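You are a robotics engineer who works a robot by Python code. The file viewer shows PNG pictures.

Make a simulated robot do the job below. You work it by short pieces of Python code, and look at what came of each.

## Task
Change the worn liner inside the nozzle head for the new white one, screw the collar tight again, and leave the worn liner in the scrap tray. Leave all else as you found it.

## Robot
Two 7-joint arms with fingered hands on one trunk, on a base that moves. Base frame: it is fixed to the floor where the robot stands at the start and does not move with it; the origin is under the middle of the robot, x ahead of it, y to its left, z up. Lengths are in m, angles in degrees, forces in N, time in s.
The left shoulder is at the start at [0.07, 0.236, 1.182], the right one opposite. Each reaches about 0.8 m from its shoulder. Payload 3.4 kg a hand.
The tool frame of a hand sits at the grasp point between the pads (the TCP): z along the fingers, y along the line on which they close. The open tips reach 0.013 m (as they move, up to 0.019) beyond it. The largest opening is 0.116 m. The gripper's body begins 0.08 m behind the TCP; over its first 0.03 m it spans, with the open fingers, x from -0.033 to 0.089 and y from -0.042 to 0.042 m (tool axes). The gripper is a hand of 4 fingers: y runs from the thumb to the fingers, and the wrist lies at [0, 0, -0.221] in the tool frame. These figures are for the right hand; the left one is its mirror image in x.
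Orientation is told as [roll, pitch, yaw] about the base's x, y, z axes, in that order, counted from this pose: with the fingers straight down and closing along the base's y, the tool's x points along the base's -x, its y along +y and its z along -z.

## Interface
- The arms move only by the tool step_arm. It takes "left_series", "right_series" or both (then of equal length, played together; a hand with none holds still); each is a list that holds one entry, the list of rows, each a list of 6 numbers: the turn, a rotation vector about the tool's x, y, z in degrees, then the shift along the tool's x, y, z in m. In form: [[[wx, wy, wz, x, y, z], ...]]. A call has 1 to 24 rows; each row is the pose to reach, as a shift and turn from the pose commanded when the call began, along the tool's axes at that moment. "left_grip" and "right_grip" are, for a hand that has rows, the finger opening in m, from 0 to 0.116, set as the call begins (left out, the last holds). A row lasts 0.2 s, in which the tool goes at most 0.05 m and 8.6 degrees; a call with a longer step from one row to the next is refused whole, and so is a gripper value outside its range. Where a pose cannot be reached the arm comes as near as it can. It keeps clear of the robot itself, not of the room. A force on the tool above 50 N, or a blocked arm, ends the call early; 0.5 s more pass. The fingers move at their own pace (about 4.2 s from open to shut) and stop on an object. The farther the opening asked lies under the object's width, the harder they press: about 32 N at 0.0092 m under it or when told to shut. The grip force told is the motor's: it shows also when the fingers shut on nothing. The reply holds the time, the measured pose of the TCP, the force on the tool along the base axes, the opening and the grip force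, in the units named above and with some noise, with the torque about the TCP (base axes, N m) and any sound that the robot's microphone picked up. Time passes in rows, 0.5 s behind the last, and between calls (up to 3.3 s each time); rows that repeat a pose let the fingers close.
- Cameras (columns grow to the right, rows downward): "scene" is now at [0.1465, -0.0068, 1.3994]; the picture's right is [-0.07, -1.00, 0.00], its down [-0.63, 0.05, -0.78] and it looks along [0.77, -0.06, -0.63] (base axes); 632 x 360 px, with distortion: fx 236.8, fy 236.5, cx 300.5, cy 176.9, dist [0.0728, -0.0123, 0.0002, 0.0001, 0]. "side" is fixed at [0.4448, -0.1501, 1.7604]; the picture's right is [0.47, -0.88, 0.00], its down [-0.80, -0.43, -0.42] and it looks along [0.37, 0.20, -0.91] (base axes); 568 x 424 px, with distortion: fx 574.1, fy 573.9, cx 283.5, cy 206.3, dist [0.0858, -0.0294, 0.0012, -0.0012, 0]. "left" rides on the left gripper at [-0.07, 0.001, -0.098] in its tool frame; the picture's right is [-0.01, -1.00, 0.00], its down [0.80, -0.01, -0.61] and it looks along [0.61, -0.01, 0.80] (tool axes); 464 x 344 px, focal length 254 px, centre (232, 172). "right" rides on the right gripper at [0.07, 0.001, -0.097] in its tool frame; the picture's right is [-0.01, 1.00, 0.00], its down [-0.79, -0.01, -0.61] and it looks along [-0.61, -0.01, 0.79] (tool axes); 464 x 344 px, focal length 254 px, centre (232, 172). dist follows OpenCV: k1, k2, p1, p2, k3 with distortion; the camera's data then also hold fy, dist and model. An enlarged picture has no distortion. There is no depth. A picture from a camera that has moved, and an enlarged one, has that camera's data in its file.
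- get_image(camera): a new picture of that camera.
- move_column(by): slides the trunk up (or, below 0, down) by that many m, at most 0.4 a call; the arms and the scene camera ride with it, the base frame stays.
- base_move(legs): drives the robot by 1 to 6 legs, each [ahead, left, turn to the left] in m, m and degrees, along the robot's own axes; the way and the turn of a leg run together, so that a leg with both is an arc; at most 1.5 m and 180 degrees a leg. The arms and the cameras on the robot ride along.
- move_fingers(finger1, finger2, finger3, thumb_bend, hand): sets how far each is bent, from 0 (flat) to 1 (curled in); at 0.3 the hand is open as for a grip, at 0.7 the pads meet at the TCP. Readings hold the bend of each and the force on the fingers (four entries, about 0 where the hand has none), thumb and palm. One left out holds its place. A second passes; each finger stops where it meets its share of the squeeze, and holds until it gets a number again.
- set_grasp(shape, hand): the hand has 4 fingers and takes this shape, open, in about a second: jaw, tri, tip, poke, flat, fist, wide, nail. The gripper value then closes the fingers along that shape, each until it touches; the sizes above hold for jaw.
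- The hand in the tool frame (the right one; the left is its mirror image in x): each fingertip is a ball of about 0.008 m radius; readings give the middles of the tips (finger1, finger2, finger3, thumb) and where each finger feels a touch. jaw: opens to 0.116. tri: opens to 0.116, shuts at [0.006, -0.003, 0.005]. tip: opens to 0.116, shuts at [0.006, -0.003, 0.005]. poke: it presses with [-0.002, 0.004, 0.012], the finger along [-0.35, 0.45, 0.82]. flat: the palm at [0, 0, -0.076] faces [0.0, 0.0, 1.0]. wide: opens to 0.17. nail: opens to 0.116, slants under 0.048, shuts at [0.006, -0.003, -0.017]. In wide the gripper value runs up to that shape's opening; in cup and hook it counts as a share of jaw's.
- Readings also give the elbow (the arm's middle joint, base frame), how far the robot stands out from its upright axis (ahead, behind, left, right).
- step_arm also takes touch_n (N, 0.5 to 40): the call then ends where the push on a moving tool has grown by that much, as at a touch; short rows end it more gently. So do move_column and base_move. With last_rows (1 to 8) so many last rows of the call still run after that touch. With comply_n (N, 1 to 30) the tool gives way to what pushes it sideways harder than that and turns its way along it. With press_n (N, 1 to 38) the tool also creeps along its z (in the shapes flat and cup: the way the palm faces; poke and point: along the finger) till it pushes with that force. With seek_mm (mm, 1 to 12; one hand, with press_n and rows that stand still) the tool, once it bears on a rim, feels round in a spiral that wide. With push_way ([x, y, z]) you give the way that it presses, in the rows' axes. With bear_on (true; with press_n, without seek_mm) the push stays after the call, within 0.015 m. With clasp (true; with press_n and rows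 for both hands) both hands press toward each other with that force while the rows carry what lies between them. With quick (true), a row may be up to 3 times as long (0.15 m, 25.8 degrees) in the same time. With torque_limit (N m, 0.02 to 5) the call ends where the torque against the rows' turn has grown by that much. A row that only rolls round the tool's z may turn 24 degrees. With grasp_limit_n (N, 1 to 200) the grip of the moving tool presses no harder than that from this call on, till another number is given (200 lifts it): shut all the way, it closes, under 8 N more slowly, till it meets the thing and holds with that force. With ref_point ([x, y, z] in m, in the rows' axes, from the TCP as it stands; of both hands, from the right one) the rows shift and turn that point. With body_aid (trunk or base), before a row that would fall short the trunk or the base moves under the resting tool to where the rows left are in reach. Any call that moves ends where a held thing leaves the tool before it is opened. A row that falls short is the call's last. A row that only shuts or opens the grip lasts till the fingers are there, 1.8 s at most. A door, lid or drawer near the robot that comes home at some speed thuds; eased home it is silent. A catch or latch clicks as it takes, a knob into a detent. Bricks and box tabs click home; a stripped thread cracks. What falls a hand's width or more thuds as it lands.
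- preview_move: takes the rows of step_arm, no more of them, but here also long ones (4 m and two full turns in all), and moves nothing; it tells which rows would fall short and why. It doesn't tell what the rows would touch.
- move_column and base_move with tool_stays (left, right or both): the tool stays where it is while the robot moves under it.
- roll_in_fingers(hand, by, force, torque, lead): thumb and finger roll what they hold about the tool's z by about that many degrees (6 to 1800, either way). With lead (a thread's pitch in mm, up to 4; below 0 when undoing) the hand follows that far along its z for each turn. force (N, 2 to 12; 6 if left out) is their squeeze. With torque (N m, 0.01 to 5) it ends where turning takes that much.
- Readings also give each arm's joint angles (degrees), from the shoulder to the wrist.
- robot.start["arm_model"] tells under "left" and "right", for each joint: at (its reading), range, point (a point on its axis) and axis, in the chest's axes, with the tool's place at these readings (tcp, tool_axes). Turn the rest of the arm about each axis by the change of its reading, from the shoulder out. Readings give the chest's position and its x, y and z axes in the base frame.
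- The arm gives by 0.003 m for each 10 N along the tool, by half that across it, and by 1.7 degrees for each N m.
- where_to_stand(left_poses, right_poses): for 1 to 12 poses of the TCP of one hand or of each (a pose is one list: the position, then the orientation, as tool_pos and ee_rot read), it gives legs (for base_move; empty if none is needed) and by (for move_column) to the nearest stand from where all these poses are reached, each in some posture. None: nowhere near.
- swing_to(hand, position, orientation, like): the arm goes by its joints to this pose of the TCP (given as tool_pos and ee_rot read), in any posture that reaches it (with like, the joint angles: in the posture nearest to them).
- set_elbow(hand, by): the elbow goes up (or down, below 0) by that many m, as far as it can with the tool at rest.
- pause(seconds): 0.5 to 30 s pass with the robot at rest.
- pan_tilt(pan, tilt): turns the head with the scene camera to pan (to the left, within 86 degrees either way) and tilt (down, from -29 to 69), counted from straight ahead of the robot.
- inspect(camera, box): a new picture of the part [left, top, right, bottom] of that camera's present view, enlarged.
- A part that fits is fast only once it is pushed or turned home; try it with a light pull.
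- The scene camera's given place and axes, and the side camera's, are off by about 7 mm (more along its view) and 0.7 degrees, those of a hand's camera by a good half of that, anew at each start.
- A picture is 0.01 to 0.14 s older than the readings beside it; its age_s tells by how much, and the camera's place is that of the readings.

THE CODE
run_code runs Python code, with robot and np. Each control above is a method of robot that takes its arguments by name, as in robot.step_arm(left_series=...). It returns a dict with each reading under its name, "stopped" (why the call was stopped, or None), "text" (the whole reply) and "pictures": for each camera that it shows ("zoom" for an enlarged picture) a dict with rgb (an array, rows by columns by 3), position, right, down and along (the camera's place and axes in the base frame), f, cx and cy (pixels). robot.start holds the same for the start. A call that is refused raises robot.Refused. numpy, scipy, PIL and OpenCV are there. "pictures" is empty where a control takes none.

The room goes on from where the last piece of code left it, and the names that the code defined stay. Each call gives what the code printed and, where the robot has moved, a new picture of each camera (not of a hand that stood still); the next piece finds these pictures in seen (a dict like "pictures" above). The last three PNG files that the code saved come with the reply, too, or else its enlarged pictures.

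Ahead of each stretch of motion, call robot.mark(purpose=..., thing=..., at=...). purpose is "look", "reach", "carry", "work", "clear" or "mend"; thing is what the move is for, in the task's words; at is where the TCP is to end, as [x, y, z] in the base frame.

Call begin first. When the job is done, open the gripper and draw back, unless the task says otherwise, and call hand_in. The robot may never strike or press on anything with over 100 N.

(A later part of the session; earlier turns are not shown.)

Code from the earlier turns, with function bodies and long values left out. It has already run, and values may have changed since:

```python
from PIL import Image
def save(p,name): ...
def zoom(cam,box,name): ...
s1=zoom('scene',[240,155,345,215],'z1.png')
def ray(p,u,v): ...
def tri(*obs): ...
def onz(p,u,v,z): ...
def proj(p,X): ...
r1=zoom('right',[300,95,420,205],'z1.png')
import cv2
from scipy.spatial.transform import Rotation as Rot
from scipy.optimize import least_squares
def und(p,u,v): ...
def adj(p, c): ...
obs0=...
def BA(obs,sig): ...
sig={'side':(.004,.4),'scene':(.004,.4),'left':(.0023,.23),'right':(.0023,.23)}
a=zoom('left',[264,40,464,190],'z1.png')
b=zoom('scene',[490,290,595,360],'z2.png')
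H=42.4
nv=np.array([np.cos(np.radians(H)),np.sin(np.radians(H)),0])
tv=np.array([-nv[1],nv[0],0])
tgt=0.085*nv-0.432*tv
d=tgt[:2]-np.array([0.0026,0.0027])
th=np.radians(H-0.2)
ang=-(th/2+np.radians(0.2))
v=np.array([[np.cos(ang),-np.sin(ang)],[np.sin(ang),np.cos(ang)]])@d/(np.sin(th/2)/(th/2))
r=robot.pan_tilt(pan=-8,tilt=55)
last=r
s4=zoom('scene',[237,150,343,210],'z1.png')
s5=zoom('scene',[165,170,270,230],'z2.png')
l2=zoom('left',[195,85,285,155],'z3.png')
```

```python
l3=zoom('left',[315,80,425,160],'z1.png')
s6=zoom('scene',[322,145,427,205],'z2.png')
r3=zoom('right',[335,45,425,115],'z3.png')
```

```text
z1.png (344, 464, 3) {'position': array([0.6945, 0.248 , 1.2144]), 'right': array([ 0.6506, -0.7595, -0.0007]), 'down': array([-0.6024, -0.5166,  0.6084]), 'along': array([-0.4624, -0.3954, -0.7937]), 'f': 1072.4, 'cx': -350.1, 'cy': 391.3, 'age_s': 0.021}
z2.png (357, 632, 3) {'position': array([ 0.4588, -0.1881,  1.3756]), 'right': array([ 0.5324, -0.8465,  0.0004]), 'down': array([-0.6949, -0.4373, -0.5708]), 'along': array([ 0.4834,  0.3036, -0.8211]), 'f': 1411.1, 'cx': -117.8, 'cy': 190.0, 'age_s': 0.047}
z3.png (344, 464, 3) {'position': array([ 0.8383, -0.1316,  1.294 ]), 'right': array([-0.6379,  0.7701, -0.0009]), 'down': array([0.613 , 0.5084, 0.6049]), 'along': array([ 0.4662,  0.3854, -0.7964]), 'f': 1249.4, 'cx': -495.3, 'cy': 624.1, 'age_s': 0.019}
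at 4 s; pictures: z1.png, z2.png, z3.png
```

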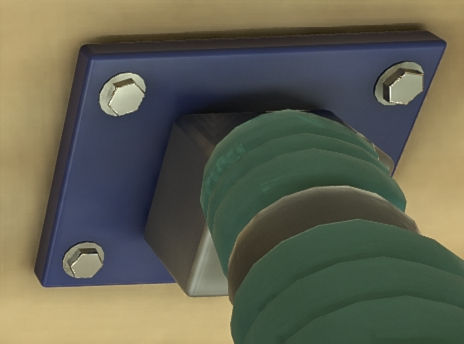

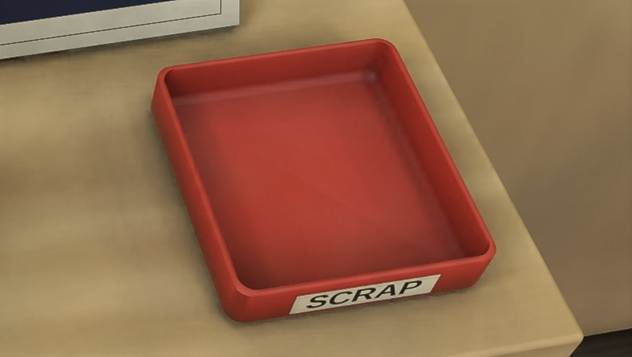

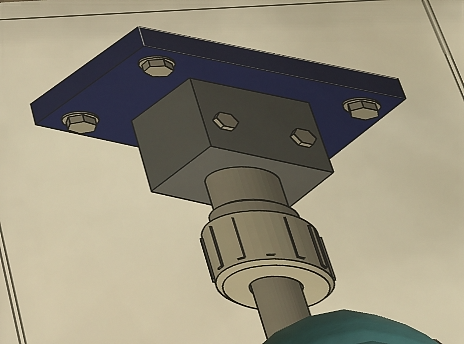

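```python
import copy
obs={k:list(v) for k,v in obs0.items()}
add={
'tip':[('scene',s4,304,33)],
'bFL':[('scene',s4,221,307),('left',l3,87,265)],
'bFR':[('scene',s4,435,272)],
'bBL':[('scene',s4,203,183),('left',l3,126,98)],
'bBR':[('scene',s4,407,152),('left',l3,406,87)],
'pFL':[('scene',s4,195,345),('left',l3,45,286)],
'pFR':[('scene',s4,469,298)],
'pBL':[('scene',s4,175,171),('left',l3,89,55)],
'pBR':[('scene',s4,427,133),('left',l3,447,42)],
'liner':[('scene',s5,321,103),('left',l2,343,289)],
'hole':[('scene',s5,229,194),('left',l2,151,202)],
'hFL':[('scene',s5,161,249),('left',l2,72,265)],
'hFR':[('scene',s5,423,206),('left',l2,407,253)],
'hBL':[('scene',s5,168,161),('left',l2,59,141)],
'hBR':[('scene',s5,419,123),('left',l2,416,127)],
'hbF':[('scene',s5,296,261),('left',l2,239,285)],
'hbB':[('scene',s5,299,123),('left',l2,236,85)],
'tFL':[('scene',s6,241,293)],
'tFR':[('scene',s6,493,256)],
'tBR':[('scene',s6,386,40)],
'tBL':[('scene',s6,161,70)],
'corner':[('scene',s6,584,336)],
}
for k in add: obs[k]+=add[k]
def BA2(obs,sig,shot=(.001,.12),level=()):
    cams=list(sig);names=list(obs)
    key=lambda p:tuple(np.round(p['position'],4))
    shots=sorted({key(o[1]) for n in names for o in obs[n]})
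    nc=6*(len(cams)+len(shots))
    x0=np.concatenate([np.zeros(nc)]+[tri(*[o[1:] for o in obs[n]])[0] for n in names])
    def un(x):
        C={c:x[6*i:6*i+6] for i,c in enumerate(cams+shots)}
        X={n:x[nc+3*j:][:3] for j,n in enumerate(names)}
        return C,X
    def res(x):
        r=[];C,X=un(x)
        for c in cams: r+=list(C[c][:3]/sig[c][0])+list(C[c][3:]/np.radians(sig[c][1]))
        for c in shots: r+=list(C[c][:3]/shot[0])+list(C[c][3:]/np.radians(shot[1]))
        cache={}
        for n in names:
            for c,p,u,v in obs[n]:
                if id(p) not in cache: cache[id(p)]=adj(p,C[c]+C[key(p)])
                r+=list((proj(cache[id(p)],X[n])-[u,v])/1.2)
        for g in level:
            zs=np.array([X[n][2] for n in g]); r+=list((zs-zs.mean())/.0002)
        return np.array(r)
    s=least_squares(res,x0,loss='soft_l1',x_scale=0.003,max_nfev=40)
    C,X=un(s.x)
    return C,X,(lambda c,p: adj(p,C[c]+C.get(key(p),0)))
lev=[['bFL','bFR','bBL','bBR'],['pFL','pFR','pBL','pBR'],['hole','hFL','hFR','hBL','hBR'],['tFL','tFR','tBL','tBR'],['hbF','hbB']]
C1,X1,fix=BA2(obs,sig,level=lev)
for c in C1: print(c if isinstance(c,str) else np.array(c),C1[c][:3],np.degrees(C1[c][3:]))
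for n in X1: print(n,X1[n],max(np.abs(proj(fix(c,p),X1[n])-[u,v]).max() for c,p,u,v in obs[n]).round(1))
pc=np.mean([X1[k] for k in ['bFL','bFR','bBL','bBR']],0);print(pc)
def circ(c,r,n=72,ax=None):
    t=np.linspace(0,2*np.pi,n);P=np.c_[np.cos(t),np.sin(t),0*t]*r
    if ax is not None: P=Rot.align_vectors([ax],[[0,0,1]])[0].apply(P)
    return np.array(c)+P
def overlay(p,curves,name,s=2):
    im=cv2.resize(np.asarray(p['rgb']).astype(np.uint8),None,fx=s,fy=s,interpolation=cv2.INTER_CUBIC).copy()
    cols=[(255,0,0),(0,255,0),(0,200,255),(255,0,255),(255,255,0),(255,128,0)]
    for i,c in enumerate(curves):
        q=(proj(p,c)*s*16).astype(np.int32)
        cv2.polylines(im,[q.reshape(-1,1,2).copy()],False,cols[i%6],1,cv2.LINE_AA,4)
    Image.fromarray(im).save(name)
ax=X1['tip'][:2]
cv=[circ([*ax,X1['tip'][2]],.0078),circ([*ax,.988],.020),circ([*ax,.962],.021),circ([*ax,.937],.0135)]
overlay(fix('scene',s4),cv,'z1.png');overlay(fix('scene',s1),cv,'z2.png');overlay(fix('right',r1),cv,'z3.png')
```

```text
side [-0.0006  0.0003  0.0085] [ 0.1082 -0.0791  0.1694]
scene [-0.0023 -0.0008 -0.0082] [ 0.1351 -0.2871  0.0051]
left [-0.0011  0.0011 -0.0032] [0.1951 0.0049 0.1122]
right [-0.0025 -0.001   0.0032] [ 0.091  -0.2785 -0.5614]
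[ 0.1465 -0.0068  1.3994] [-0.     -0.0001 -0.0002] [0.0294 0.0215 0.0173]
[ 0.4448 -0.1501  1.7604] [-0.      0.      0.0002] [ 0.0094 -0.007   0.0141]
[ 0.4584 -0.2128  1.2945] [-0.0003 -0.0002  0.0004] [ 0.0235 -0.0527 -0.0662]
[ 0.4588 -0.1881  1.3756] [-0.0001  0.     -0.0001] [-0.0172 -0.045  -0.0169]
[0.592  0.1696 1.2151] [-0.0002  0.0002 -0.0004] [ 0.002  -0.0106  0.0024]
[0.6945 0.248  1.2144] [-0.  0. -0.] [0.0407 0.0119 0.0256]
tip [ 0.7006 -0.0007  1.0163] 0.6
bFL [0.6484 0.0104 0.8948] 1.4
bFR [ 0.7072 -0.0528  0.8948] 0.9
bBL [0.6926 0.0515 0.8948] 1.0
bBR [ 0.7512 -0.012   0.8948] 0.7
pFL [0.6321 0.011  0.8891] 2.7
pFR [ 0.7065 -0.0688  0.8891] 1.2
pBL [0.6935 0.068  0.889 ] 1.5
pBR [ 0.7677 -0.0123  0.8891] 1.8
liner [0.5943 0.1133 0.9426] 0.4
hole [0.5601 0.1503 0.8904] 1.4
hFL [0.5287 0.155  0.8904] 2.3
hFR [0.5968 0.0817 0.8904] 1.4
hBL [0.5577 0.1816 0.8904] 5.9
hBR [0.6256 0.1085 0.8903] 1.7
hbF [0.5537 0.11   0.8851] 0.7
hbB [0.6008 0.1536 0.8852] 0.6
tFL [ 0.7699 -0.1531  0.9018] 1.9
tFR [ 0.8413 -0.2315  0.9017] 2.2
tBR [ 0.9263 -0.1546  0.9017] 2.4
tBL [ 0.8564 -0.0764  0.9018] 1.0
corner [ 0.8435 -0.2779  0.875 ] 1.1
[ 0.6998 -0.0007  0.8948]
at 4 s; pictures: z1.png, z2.png, z3.png
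```

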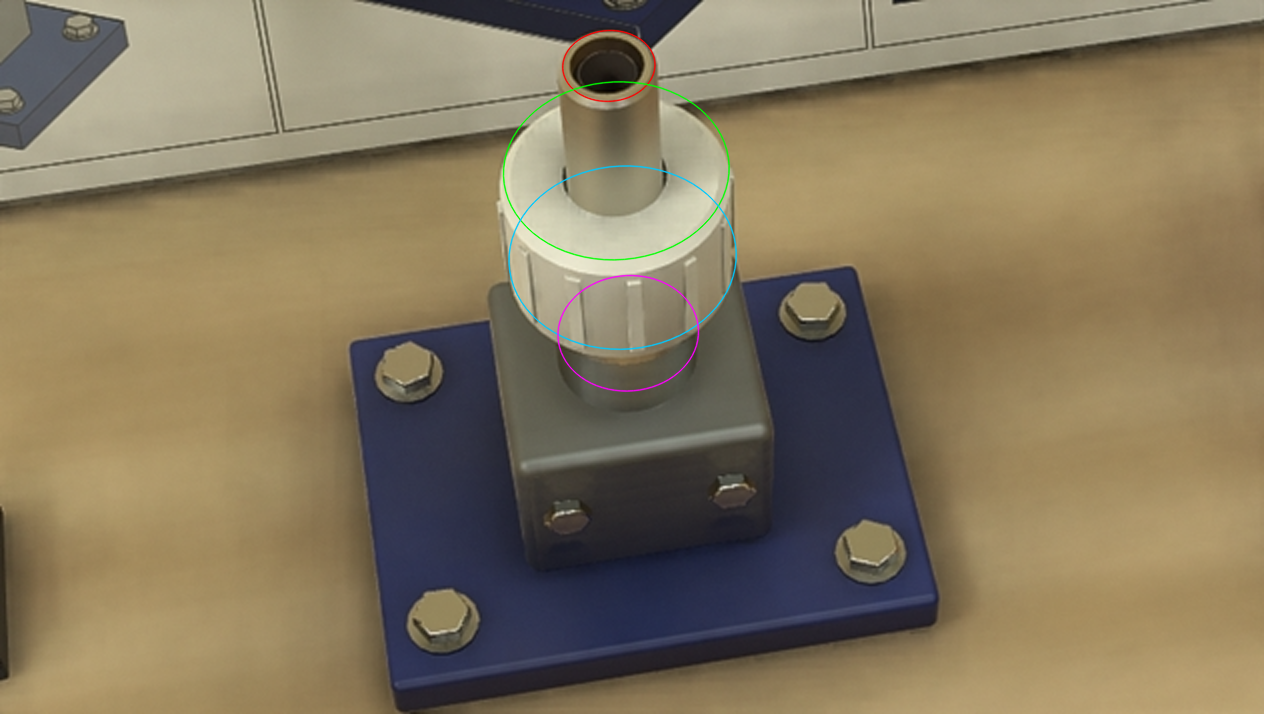

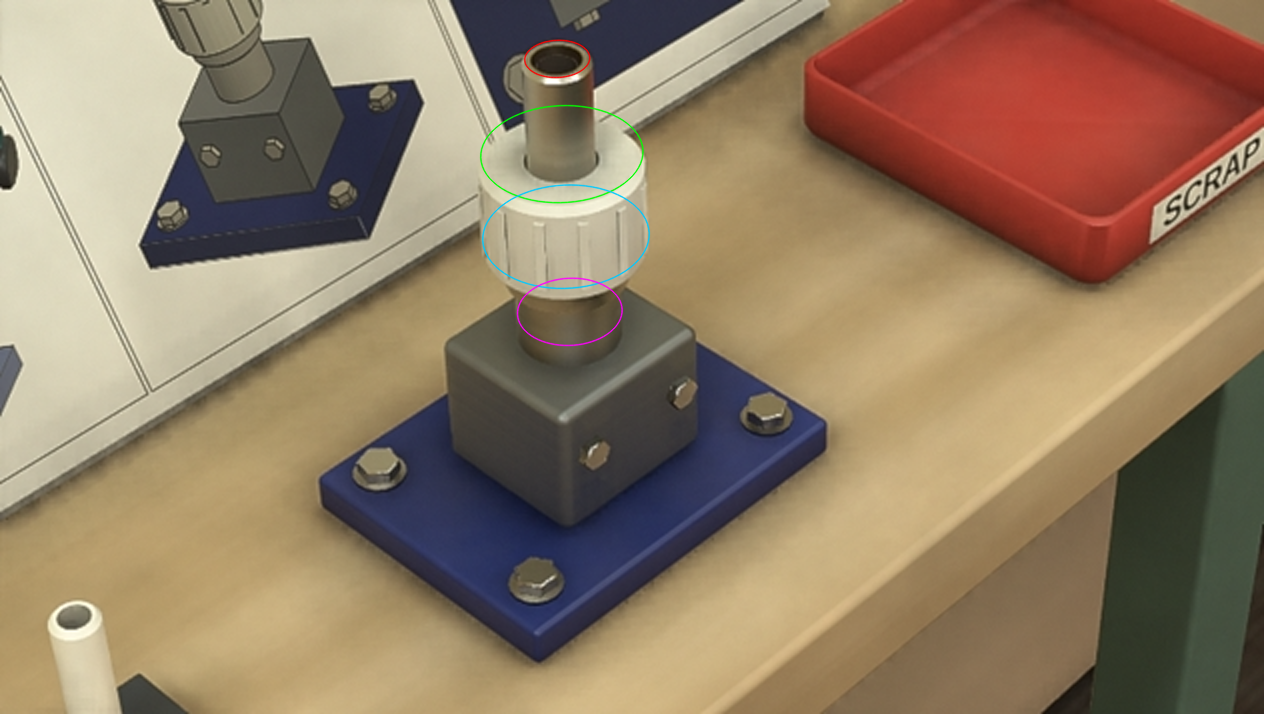

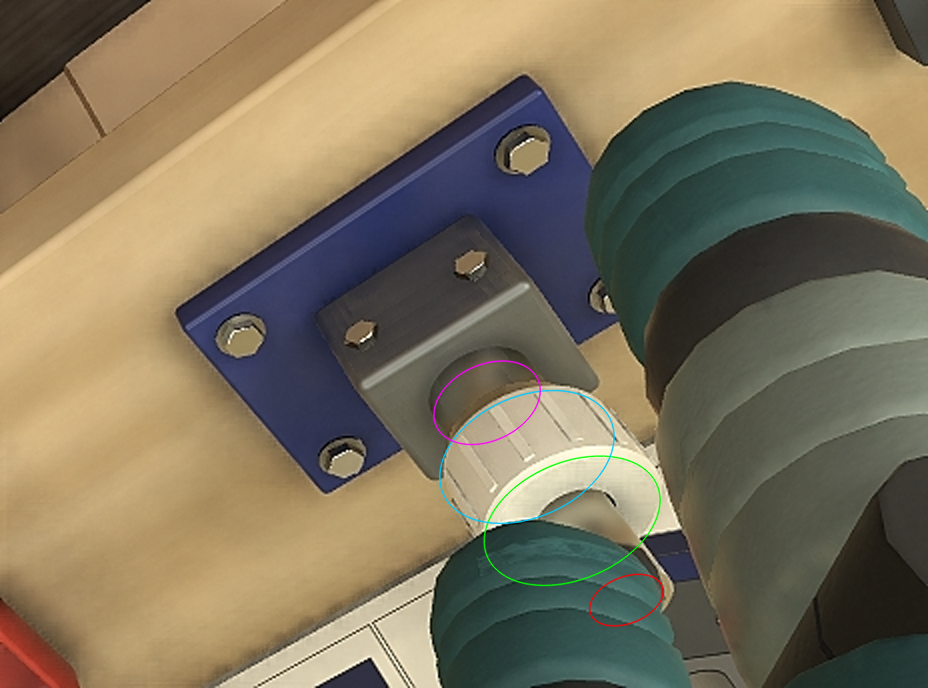

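```python
from scipy.interpolate import PchipInterpolator
R0=np.diag([-1.,1,-1])
def Rm(rpy): return Rot.from_euler('xyz',rpy,degrees=True).as_matrix()@R0
def rpy(R): return Rot.from_matrix(R@R0).as_euler('xyz',degrees=True)
cmd={h:[np.array(last[h+'_tool_pos'],float),Rm(last[h+'_ee_rot'])] for h in('left','right')}
yaw={'left':40.2,'right':40.2}
log=[]
def show(r,h):
    print('t',r['clock'],'stop',r['stopped'])
    for k in['tool_pos','ee_rot','force','moment','width','grasp_force','finger forces','fingertips','joint angles']:
        print('  ',k,np.array(r[h+'_'+k]).tolist())
    std=set(robot.start)
    for k in r:
        if k not in std: print('  *',k,r[k])
    for l in r['text'].split('\n'):
        if l.split(':')[0] not in r: print('  >',l)
    print('   cmd',cmd[h][0],rpy(cmd[h][1]).round(2),'chest z',r['chest position'][2])
def mkrows(h,poses):
    p0,Rc=cmd[h];rows=[];prev=np.zeros(3)
    for p,R in poses:
        w=Rot.from_matrix(Rc.T@R).as_rotvec(degrees=True)
        rows.append([*map(float,w),*map(float,Rc.T@(np.array(p)-p0))])
    return rows
def sync(h,r):
    cmd[h]=[np.array(r[h+'_tool_pos'],float),Rm(r[h+'_ee_rot'])]
def go(h,poses,grip=None,quiet=False,**kw):
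    global last
    a={h+'_series':[mkrows(h,poses)]}
    if grip is not None:a[h+'_grip']=grip
    r=robot.step_arm(**a,**kw)
    cmd[h]=[np.array(poses[-1][0],float),poses[-1][1]]
    if r['stopped']: sync(h,r)
    last=r;log.append(r)
    if not quiet: show(r,h)
    return r
def ease(n,ramp=.3):
    t=(np.arange(n*20)+.5)/(n*20);v=np.minimum(1,np.minimum(t,1-t)/ramp);s=np.cumsum(v);return (s/s[-1])[19::20]
def bez(pts,s):
    pts=np.array(pts,float);T=np.linspace(0,1,400)
    from math import comb
    n=len(pts)-1
    B=sum(comb(n,i)*np.outer(T**i*(1-T)**(n-i),pts[i]) for i in range(n+1))
    L=np.r_[0,np.cumsum(np.linalg.norm(np.diff(B,axis=0),axis=1)+1e-12)]
    return np.array([np.interp(s*L[-1],L,B[:,k]) for k in range(3)]).T
def path(h,pts,dyaw,n,ramp=.3):
    s=ease(n,ramp);y0=rpy(cmd[h][1])[2]
    P=bez([cmd[h][0]]+list(pts),s)
    return [(P[i],Rm([0,0,y0+dyaw*s[i]])) for i in range(n)]
AX=np.array([0.7002,-0.0007])
ps=path('left',[[*AX,1.11],[*AX,1.04]],-144.5,21,.18)
print(robot.preview_move(left_series=[mkrows('left',ps)])['text'])
robot.mark(purpose='reach',thing='collar',at=[*AX,0.981])
try:
    r=go('left',path('left',[[*AX,1.11],[*AX,1.04]],-144.5,13),grip=0.056)
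except robot.Refused as e:
    print(e); r=go('left',ps,grip=0.056)
l4=zoom('left',[140,40,330,200],'z1.png')
```

```text
every row is in reach
left fingertips at the last pose, as now bent (base frame): [[0.759, -0.036, 1.035], [0.768, 0.0, 1.036], [0.64, 0.033, 1.035], [0.631, -0.004, 1.035]]
row 3 steps farther than a row can; nothing moved
t 9.1 stop None
   tool_pos [0.7022, -0.0026, 1.039]
   ee_rot [-0.1, 0.1, -104.3]
   force [0.1, -0.2, -0.3]
   moment [0.0, 0.03, 0.0]
   width 0.0558
   grasp_force 0.0
   finger forces [0.0, 0.0, 0.0, 0.0, 0.1, 0.0]
   fingertips [[-0.0188, 0.0351, 0.0043], [0.0192, 0.0351, 0.0039], [0.0193, -0.035, 0.0037], [-0.0188, -0.0357, 0.0048]]
   joint angles [95.5, 11.3, -82.2, 88.5, -84.9, 99.0, -156.5]
  * left joints allow a turn about the tool's z of [10.0, -330.0]
   cmd [ 0.7002 -0.0007  1.04  ] [   0.     0.  -104.3] chest z 1.1826
z1.png (344, 464, 3) {'position': array([ 0.6847, -0.0687,  1.139 ]), 'right': array([-0.9714,  0.2377,  0.0019]), 'down': array([0.1901, 0.772 , 0.6065]), 'along': array([ 0.1426,  0.5895, -0.7951]), 'f': 546.6, 'cx': 225.6, 'cy': 283.8, 'age_s': 0.021}
at 9 s; pictures: scene, left, side, z1.png
```

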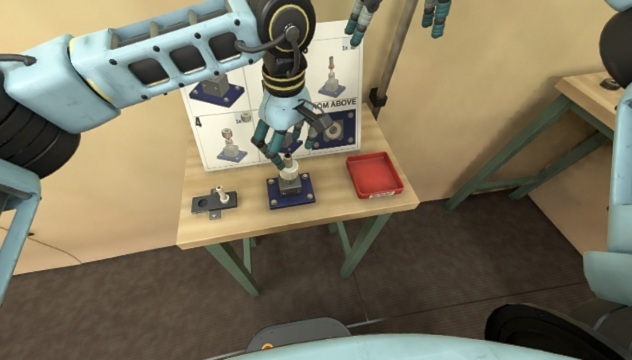

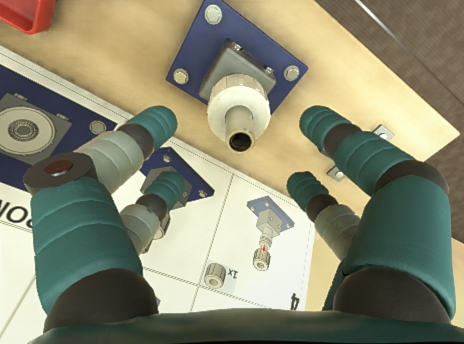

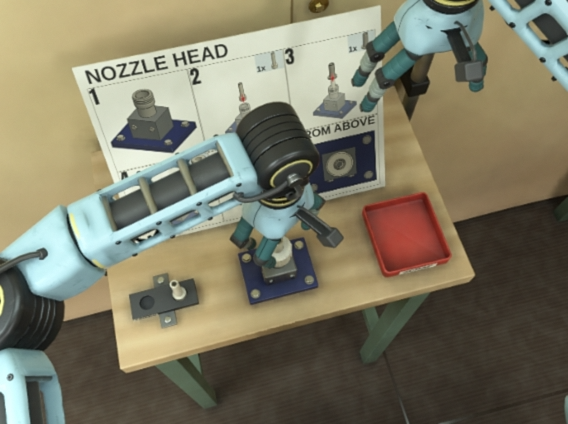

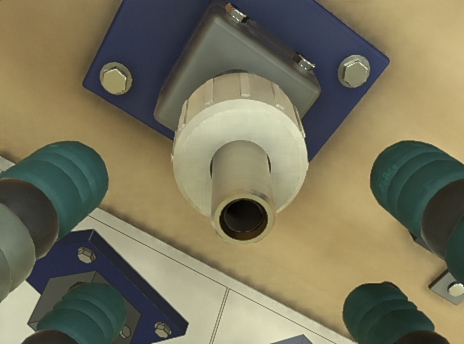

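```python
lp=seen['left']
obs['tip'].append(('left',l4,243.5,218.5))
obs['bFL'].append(('left',l4,355,74));obs['bBR'].append(('left',l4,115,81));obs['pFL'].append(('left',l4,391,61));obs['pBR'].append(('left',l4,81,86))
C1,X1,fix=BA2(obs,sig,level=lev)
for c in C1: print(c if isinstance(c,str) else np.array(c),C1[c][:3],np.degrees(C1[c][3:]))
for n in ['tip','liner','bFL','bBR']: print(n,X1[n],max(np.abs(proj(fix(c,p),X1[n])-[u,v]).max() for c,p,u,v in obs[n]).round(1))
print(np.mean([X1[k] for k in ['bFL','bFR','bBL','bBR']],0))
g=robot.get_image(camera='left');print(g.keys(),g['text'][:300])
a=zoom('scene',[237,125,343,185],'z1.png')
p0=np.array(last['left_tool_pos']);Rl=Rm(last['left_ee_rot'])
def ball(p,c,r): return circ(c,r,ax=np.array(c)-p['position'])
pa=fix('scene',a)
overlay(pa,[ball(pa,p0+Rl@np.array(t),.008) for t in last['left_fingertips']]+[circ([*X1['tip'][:2],.984],.02)],'z1.png')
pa=fix('left',l4)
overlay(pa,[ball(pa,p0+Rl@np.array(t),.008) for t in last['left_fingertips']]+[circ([*X1['tip'][:2],.984],.02)],'z2.png')
```

```text
side [-0.0023  0.0013  0.0098] [ 0.2188 -0.0679  0.196 ]
scene [-0.0041 -0.0013 -0.0077] [ 0.2098 -0.2633  0.018 ]
left [-0.0027  0.001  -0.0034] [0.1524 0.1014 0.2177]
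right [-0.0012 -0.0008  0.0032] [ 0.0608 -0.1862 -0.5148]
[ 0.1465 -0.0068  1.3994] [ 0.0001 -0.     -0.0001] [0.0177 0.0176 0.0238]
[ 0.4448 -0.1501  1.7604] [-0.0001  0.0001  0.0002] [ 0.0175 -0.006   0.016 ]
[ 0.4584 -0.2128  1.2945] [-0.0002 -0.0001  0.0004] [ 0.0161 -0.0417 -0.065 ]
[ 0.4588 -0.1881  1.3756] [-0.0002 -0.     -0.0001] [-0.0008 -0.0391 -0.0221]
[0.592  0.1696 1.2151] [-0.0002  0.0003 -0.0004] [-0.008  -0.0088  0.0034]
[ 0.6847 -0.0687  1.139 ] [-0.0002 -0.0005  0.0004] [0.0284 0.0087 0.0408]
[0.6945 0.248  1.2144] [ 0.      0.0003 -0.0004] [0.0151 0.0259 0.001 ]
tip [0.6994 0.0005 1.0187] 1.0
liner [0.5941 0.1144 0.9446] 0.4
bFL [0.6479 0.0119 0.8972] 1.3
bBR [ 0.7504 -0.0105  0.8972] 0.7
[0.6992 0.0007 0.8972]
dict_keys(['stopped', 'text', 'taken', 'pictures']) taken
z1.png (357, 632, 3) {'position': array([ 0.4592, -0.1889,  1.3761]), 'right': array([ 0.5323, -0.8465, -0.0004]), 'down': array([-0.6952, -0.4369, -0.5707]), 'along': array([ 0.483 ,  0.3041, -0.8211]), 'f': 1414.8, 'cx': 377.8, 'cy': 309.2, 'age_s': 0.047}
at 9 s; pictures: z1.png, z2.png
```

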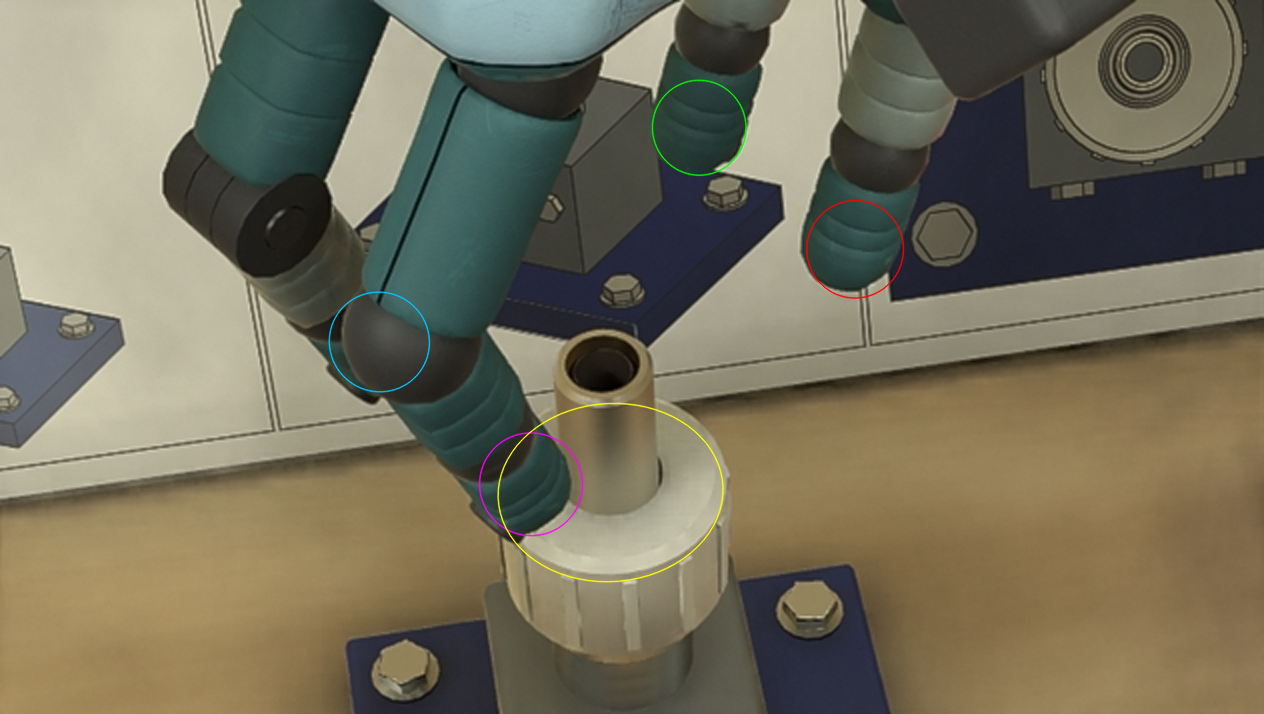

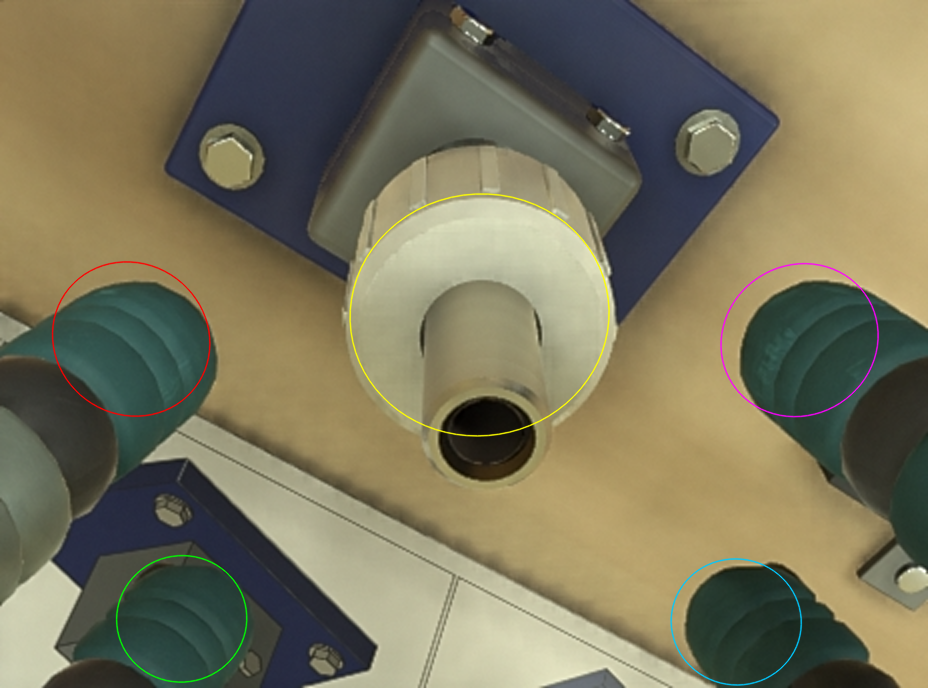

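```python
cmd['left'][0]+=np.array([.0016,-.0015,-.0007])
AX=np.array([0.7000,-0.0003])
robot.mark(purpose='reach',thing='collar',at=[*AX,0.978])
r=go('left',path('left',[[*AX,1.02],[*AX,0.978]],0,5),grip=0.038)
def hold(h,n): return [(cmd[h][0],cmd[h][1])]*n
l5=zoom('left',[130,70,350,260],'z1.png')
a=zoom('scene',[237,135,343,195],'z2.png')
```

```text
t 10.9 stop None
   tool_pos [0.6988, -0.0015, 0.9778]
   ee_rot [-0.1, 0.1, -104.2]
   force [0.1, 0.0, 0.2]
   moment [0.0, -0.03, -0.03]
   width 0.0384
   grasp_force 0.1
   finger forces [0.0, 0.0, 0.0, 0.0, 0.0, 0.0]
   fingertips [[-0.0187, 0.0281, 0.0047], [0.0195, 0.0284, 0.0045], [0.0189, -0.027, 0.0038], [-0.0192, -0.027, 0.0045]]
   joint angles [90.8, 13.0, -87.7, 91.4, -89.3, 92.4, -155.9]
  * left joints allow a turn about the tool's z of [10.0, -330.0]
   cmd [ 0.7    -0.0003  0.978 ] [   0.     0.  -104.3] chest z 1.183
z1.png (344, 464, 3) {'position': array([ 0.6817, -0.068 ,  1.0758]), 'right': array([-0.9716,  0.2368,  0.0007]), 'down': array([0.1886, 0.7719, 0.6071]), 'along': array([ 0.1432,  0.59  , -0.7946]), 'f': 460.3, 'cx': 217.5, 'cy': 184.7, 'age_s': 0.048}
z2.png (357, 632, 3) {'position': array([ 0.4588, -0.1892,  1.3766]), 'right': array([ 0.5323, -0.8465, -0.0004]), 'down': array([-0.695 , -0.4368, -0.5711]), 'along': array([ 0.4833,  0.3043, -0.8209]), 'f': 1411.1, 'cx': 377.7, 'cy': 249.4, 'age_s': 0.041}
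at 11 s; pictures: scene, left, side, z1.png, z2.png
```

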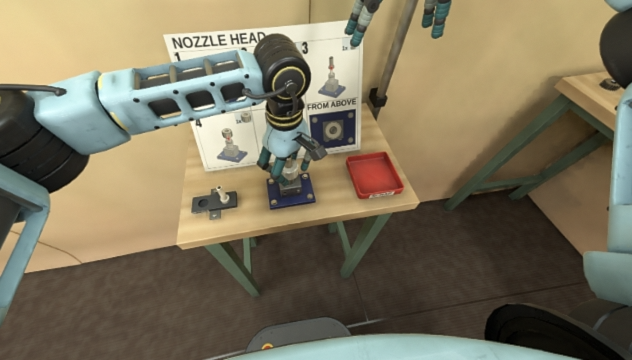

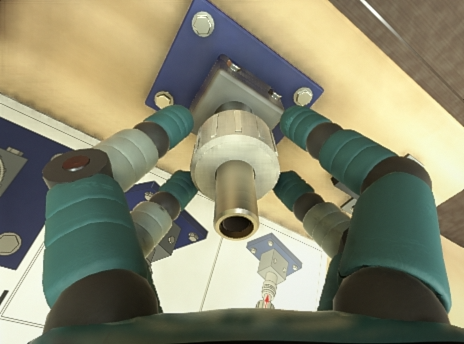

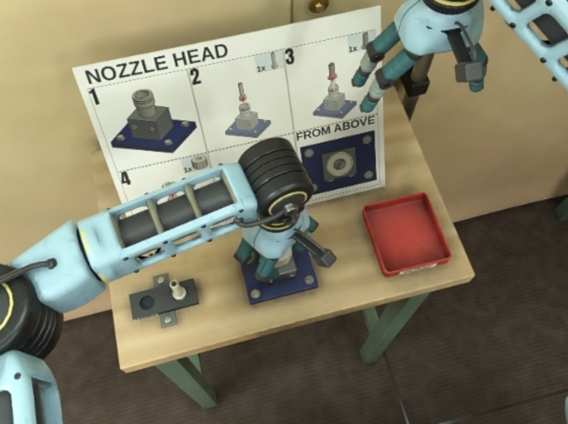

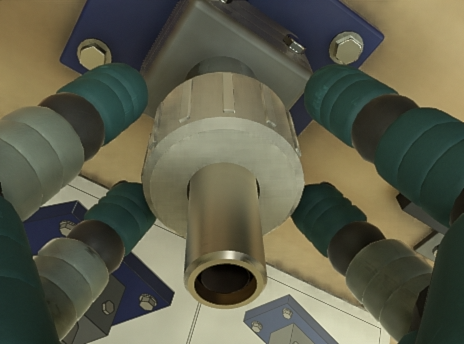

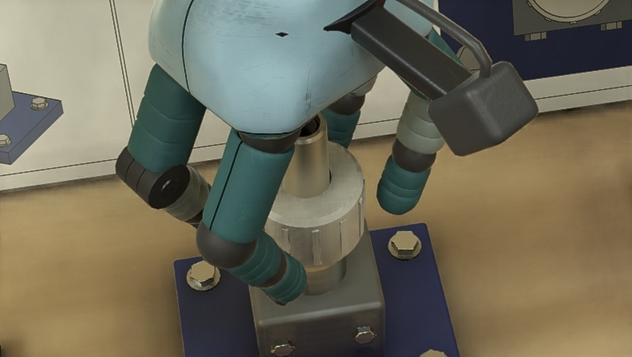

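```python
cmd['left'][0]+=np.array([-.0009,-.0005,0])
P=(np.array([*AX,0.978]),cmd['left'][1])
r=go('left',[P]*4,grip=0.015,grasp_limit_n=30)
l6=zoom('left',[130,70,350,260],'z1.png')
```

```text
t 12.8 stop None
   tool_pos [0.6998, 0.0003, 0.9773]
   ee_rot [0.0, 0.1, -104.2]
   force [-0.2, -2.5, 0.7]
   moment [0.02, -0.04, -0.01]
   width 0.0242
   grasp_force 24.4
   finger forces [22.0, 21.0, 19.4, 0.1, 19.9, 0.0]
   fingertips [[-0.0179, 0.0171, 0.0037], [0.0191, 0.0167, 0.004], [0.0183, -0.0175, 0.0044], [-0.0187, -0.017, 0.0033]]
   joint angles [90.7, 13.0, -87.9, 91.3, -89.5, 92.2, -156.1]
  * left_mean force [-0.43, -1.64, -0.11]
  * left_touch [[-0.0152, 0.0136, 0.0033], [0.0152, 0.0124, 0.0033], [0.0153, -0.014, 0.0038], [-0.0157, -0.0135, 0.003]]
  * right_mean force [0.17, 0.12, -0.15]
  * left joints allow a turn about the tool's z of [10.0, -330.0]
   cmd [ 0.7    -0.0003  0.978 ] [   0.     0.  -104.3] chest z 1.183
z1.png (344, 464, 3) {'position': array([ 0.6831, -0.0672,  1.0724]), 'right': array([-0.9717,  0.2359, -0.0001]), 'down': array([0.1875, 0.7723, 0.607 ]), 'along': array([ 0.1434,  0.5898, -0.7947]), 'f': 460.3, 'cx': 217.5, 'cy': 184.7, 'age_s': 0.025}
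at 13 s; pictures: scene, left, side, z1.png
```

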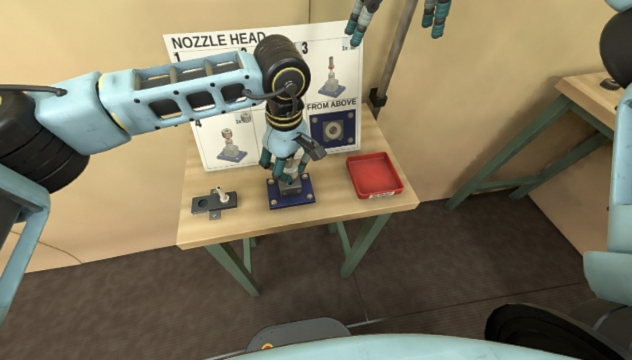

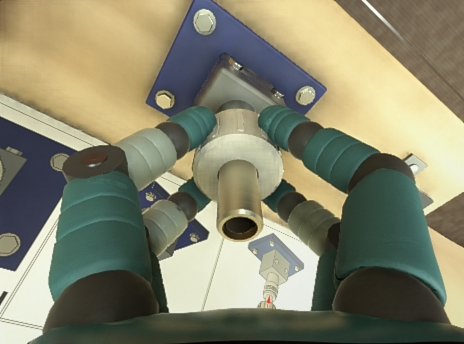

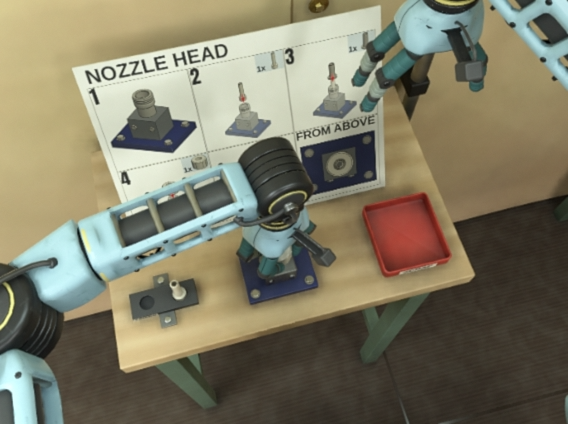

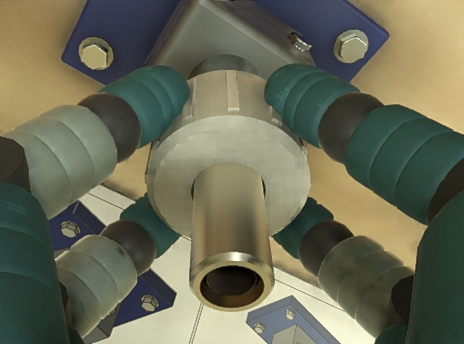

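```python
AX=np.array([0.6999,-0.0006])
def turn(h,deg,dz,n,xy=None,ramp=.2):
    p0,Rc=cmd[h];s=ease(n,ramp)
    d=np.array([0,0,dz]) if xy is None else np.array([xy[0]-p0[0],xy[1]-p0[1],dz])
    return [(p0+d*k,Rot.from_euler('z',deg*k,degrees=True).as_matrix()@Rc) for k in s]
robot.mark(purpose='work',thing='collar (unscrew)',at=[*AX,0.981])
r=go('left',turn('left',8,0,3,AX))
l7=zoom('left',[130,70,350,260],'z1.png')
```

```text
t 13.8 stop None
   tool_pos [0.6997, 0.0003, 0.9774]
   ee_rot [0.0, 0.1, -96.5]
   force [2.0, 0.5, 0.3]
   moment [0.05, -0.03, -0.05]
   width 0.024
   grasp_force 21.0
   finger forces [21.2, 20.0, 18.9, 0.0, 17.4, 0.0]
   fingertips [[-0.0179, 0.0171, 0.0037], [0.0191, 0.0167, 0.004], [0.0183, -0.0175, 0.0044], [-0.0187, -0.017, 0.0033]]
   joint angles [90.8, 13.0, -87.9, 91.4, -89.5, 92.3, -148.1]
  * left_touch [[-0.0148, 0.0137, 0.0052], [0.0144, 0.0129, 0.0043], [0.0147, -0.0142, 0.0039], [-0.0158, -0.0129, 0.0025]]
  * left joints allow a turn about the tool's z of [20.0, -320.0]
   cmd [ 0.6999 -0.0006  0.978 ] [  0.    0.  -96.3] chest z 1.1819
z1.png (344, 464, 3) {'position': array([ 0.6931, -0.0686,  1.0735]), 'right': array([-0.9947,  0.1021,  0.0003]), 'down': array([0.0812, 0.7895, 0.6083]), 'along': array([ 0.0619,  0.6051, -0.7937]), 'f': 460.3, 'cx': 217.5, 'cy': 184.7, 'age_s': 0.038}
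at 14 s; pictures: scene, left, side, z1.png
```

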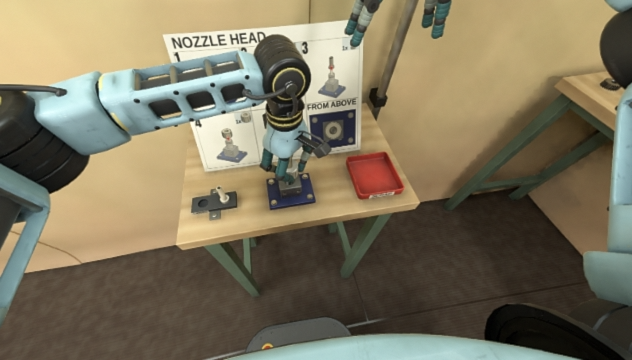

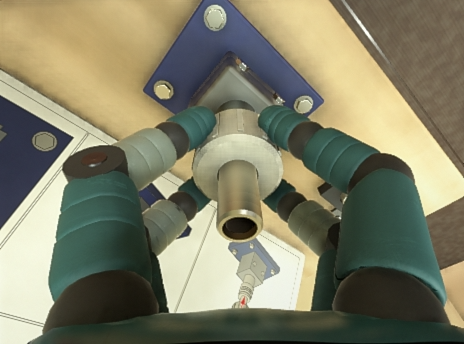

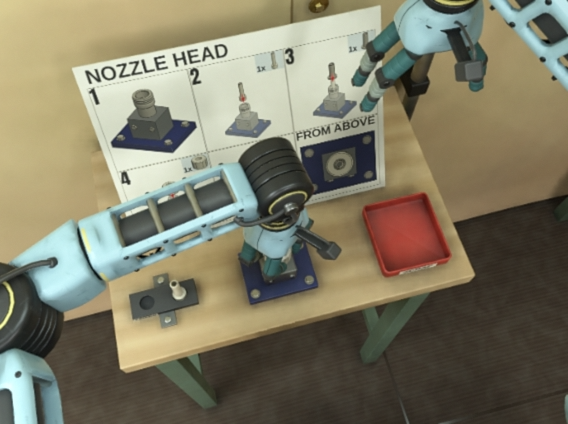

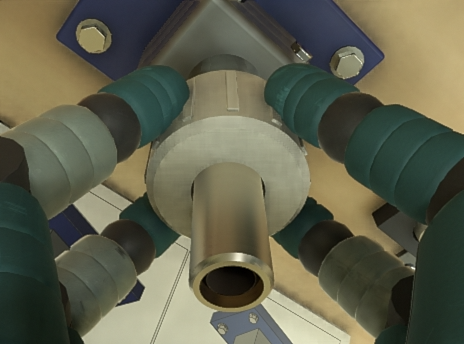

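```python
r=go('left',turn('left',314,0.0032,17,ramp=.18))
l8=zoom('left',[130,70,350,260],'z1.png')
a=zoom('scene',[237,135,343,195],'z2.png')
```

```text
t 17.8 stop None
   tool_pos [0.7003, -0.0009, 0.9784]
   ee_rot [0.2, 0.1, -142.1]
   force [-1.4, -2.3, -3.2]
   moment [-0.01, -0.05, -0.06]
   width 0.024
   grasp_force 30.0
   finger forces [28.7, 29.0, 26.5, 0.0, 29.1, 0.0]
   fingertips [[-0.0179, 0.0171, 0.0037], [0.0183, 0.0158, 0.0038], [0.0191, -0.0166, 0.0037], [-0.0187, -0.017, 0.0033]]
   joint angles [94.2, 13.0, -90.9, 91.3, -86.2, 89.8, 166.1]
  * left_touch [[-0.0143, 0.0138, 0.0042], [0.0155, 0.0137, 0.0038], [0.0156, -0.0145, 0.0025], [-0.0161, -0.0128, 0.0032]]
  * left joints allow a turn about the tool's z of [330.0, -10.0]
   cmd [ 0.6999 -0.0006  0.9812] [   0.     0.  -142.3] chest z 1.1803
z1.png (344, 464, 3) {'position': array([ 0.6437, -0.0431,  1.0755]), 'right': array([-0.6218,  0.7831, -0.0017]), 'down': array([0.6208, 0.4944, 0.6084]), 'along': array([ 0.4774,  0.3773, -0.7936]), 'f': 460.3, 'cx': 217.5, 'cy': 184.7, 'age_s': 0.024}
z2.png (357, 632, 3) {'position': array([ 0.4596, -0.1888,  1.3743]), 'right': array([ 0.5323, -0.8465, -0.0004]), 'down': array([-0.6954, -0.437 , -0.5705]), 'along': array([ 0.4828,  0.304 , -0.8213]), 'f': 1411.1, 'cx': 377.7, 'cy': 249.4, 'age_s': 0.05}
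at 18 s; pictures: scene, left, side, z1.png, z2.png
```

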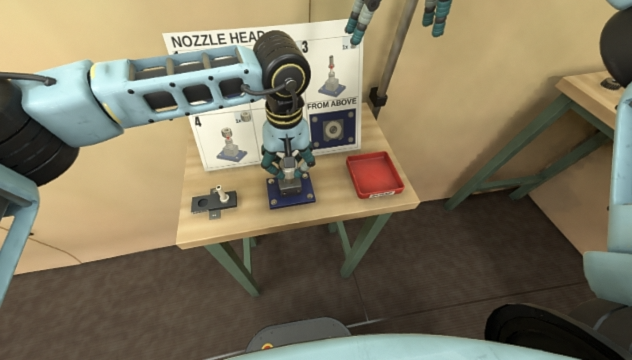

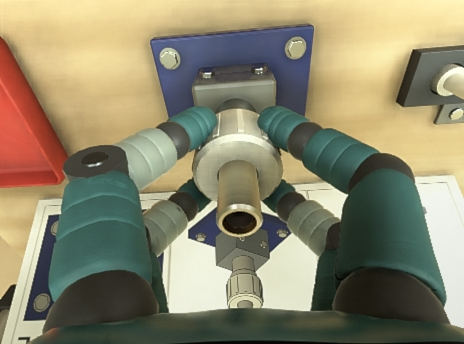

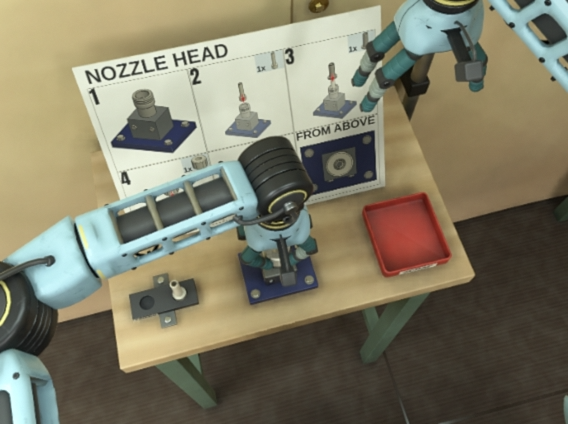

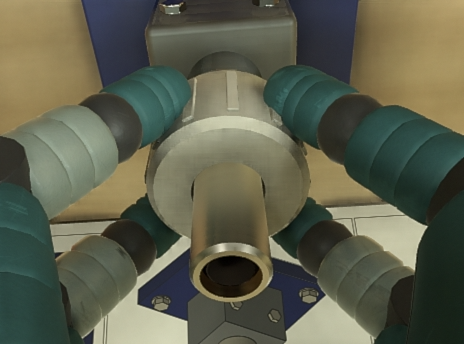

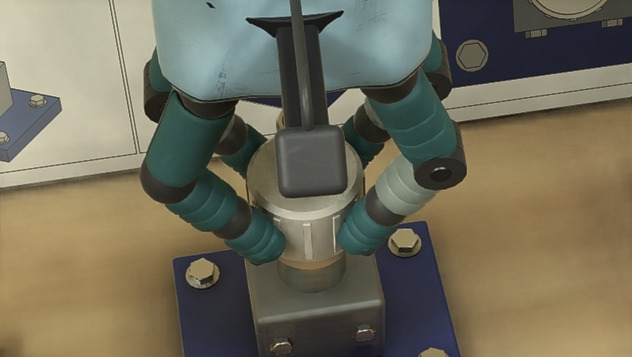

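```python
total=322
r=go('left',hold('left',4)+turn('left',-330,-0.001,17,xy=(0.6998,-0.0007),ramp=.18),grip=0.036)
l9=zoom('left',[130,70,350,260],'z1.png')
if not r['stopped']:
    r=go('left',hold('left',4)+turn('left',330,0.0033,17,ramp=.18),grip=0.018,grasp_limit_n=18)
    total+=330
l10=zoom('left',[130,70,350,260],'z2.png')
a=zoom('scene',[237,135,343,195],'z3.png')
```

```text
t 24.1 stop None
   tool_pos [0.6983, 0.0016, 0.9815]
   ee_rot [0.1, 0.1, -112.5]
   force [0.0, -0.5, -0.1]
   moment [-0.01, -0.03, 0.0]
   width 0.0357
   grasp_force 0.0
   finger forces [0.0, 0.0, 0.0, 0.0, 0.0, 0.0]
   fingertips [[-0.0191, 0.0259, 0.0054], [0.019, 0.0265, 0.0055], [0.0184, -0.0261, 0.0059], [-0.0187, -0.027, 0.0038]]
   joint angles [90.9, 13.2, -86.9, 91.6, -89.4, 93.0, -164.1]
  * left joints allow a turn about the tool's z of [0.0, -340.0]
   cmd [ 0.6998 -0.0007  0.9802] [   0.     0.  -112.3] chest z 1.1803
z1.png (344, 464, 3) {'position': array([ 0.6716, -0.0639,  1.0787]), 'right': array([-0.9285,  0.3712, -0.0029]), 'down': array([0.2928, 0.7372, 0.6089]), 'along': array([ 0.2281,  0.5646, -0.7932]), 'f': 460.3, 'cx': 217.5, 'cy': 184.7, 'age_s': 0.022}
t 29.6 stop None
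   tool_pos [0.7004, 0.0003, 0.9822]
   ee_rot [0.0, 0.0, -142.7]
   force [6.4, -0.2, -4.5]
   moment [-0.03, -0.05, 0.01]
   width 0.0233
   grasp_force 18.2
   finger forces [16.8, 18.4, 17.7, 0.0, 13.8, 0.1]
   fingertips [[-0.0191, 0.0188, 0.0045], [0.0189, 0.0172, 0.0039], [0.0189, -0.0174, 0.004], [-0.0192, -0.0183, 0.0029]]
   joint angles [93.6, 13.3, -89.8, 91.7, -86.7, 90.8, 165.7]
  * left_touch [[-0.015, 0.0137, 0.0047], [0.0147, 0.014, 0.0035], [0.015, -0.0138, 0.0037], [-0.0144, -0.0137, 0.0028]]
  * left joints allow a turn about the tool's z of [330.0, -10.0]
   cmd [ 0.6998 -0.0007  0.9835] [   0.     0.  -142.3] chest z 1.1819
z2.png (344, 464, 3) {'position': array([ 0.6447, -0.0422,  1.0802]), 'right': array([-0.6149,  0.7886,  0.0016]), 'down': array([0.6268, 0.4875, 0.6078]), 'along': array([ 0.4786,  0.3748, -0.7941]), 'f': 460.3, 'cx': 217.5, 'cy': 184.7, 'age_s': 0.037}
z3.png (357, 632, 3) {'position': array([ 0.4615, -0.1885,  1.3763]), 'right': array([ 0.5323, -0.8465, -0.001 ]), 'down': array([-0.6962, -0.4371, -0.5694]), 'along': array([ 0.4816,  0.3038, -0.822 ]), 'f': 1411.1, 'cx': 377.7, 'cy': 249.4, 'age_s': 0.029}
at 30 s; pictures: scene, left, side, z1.png, z2.png, z3.png
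```

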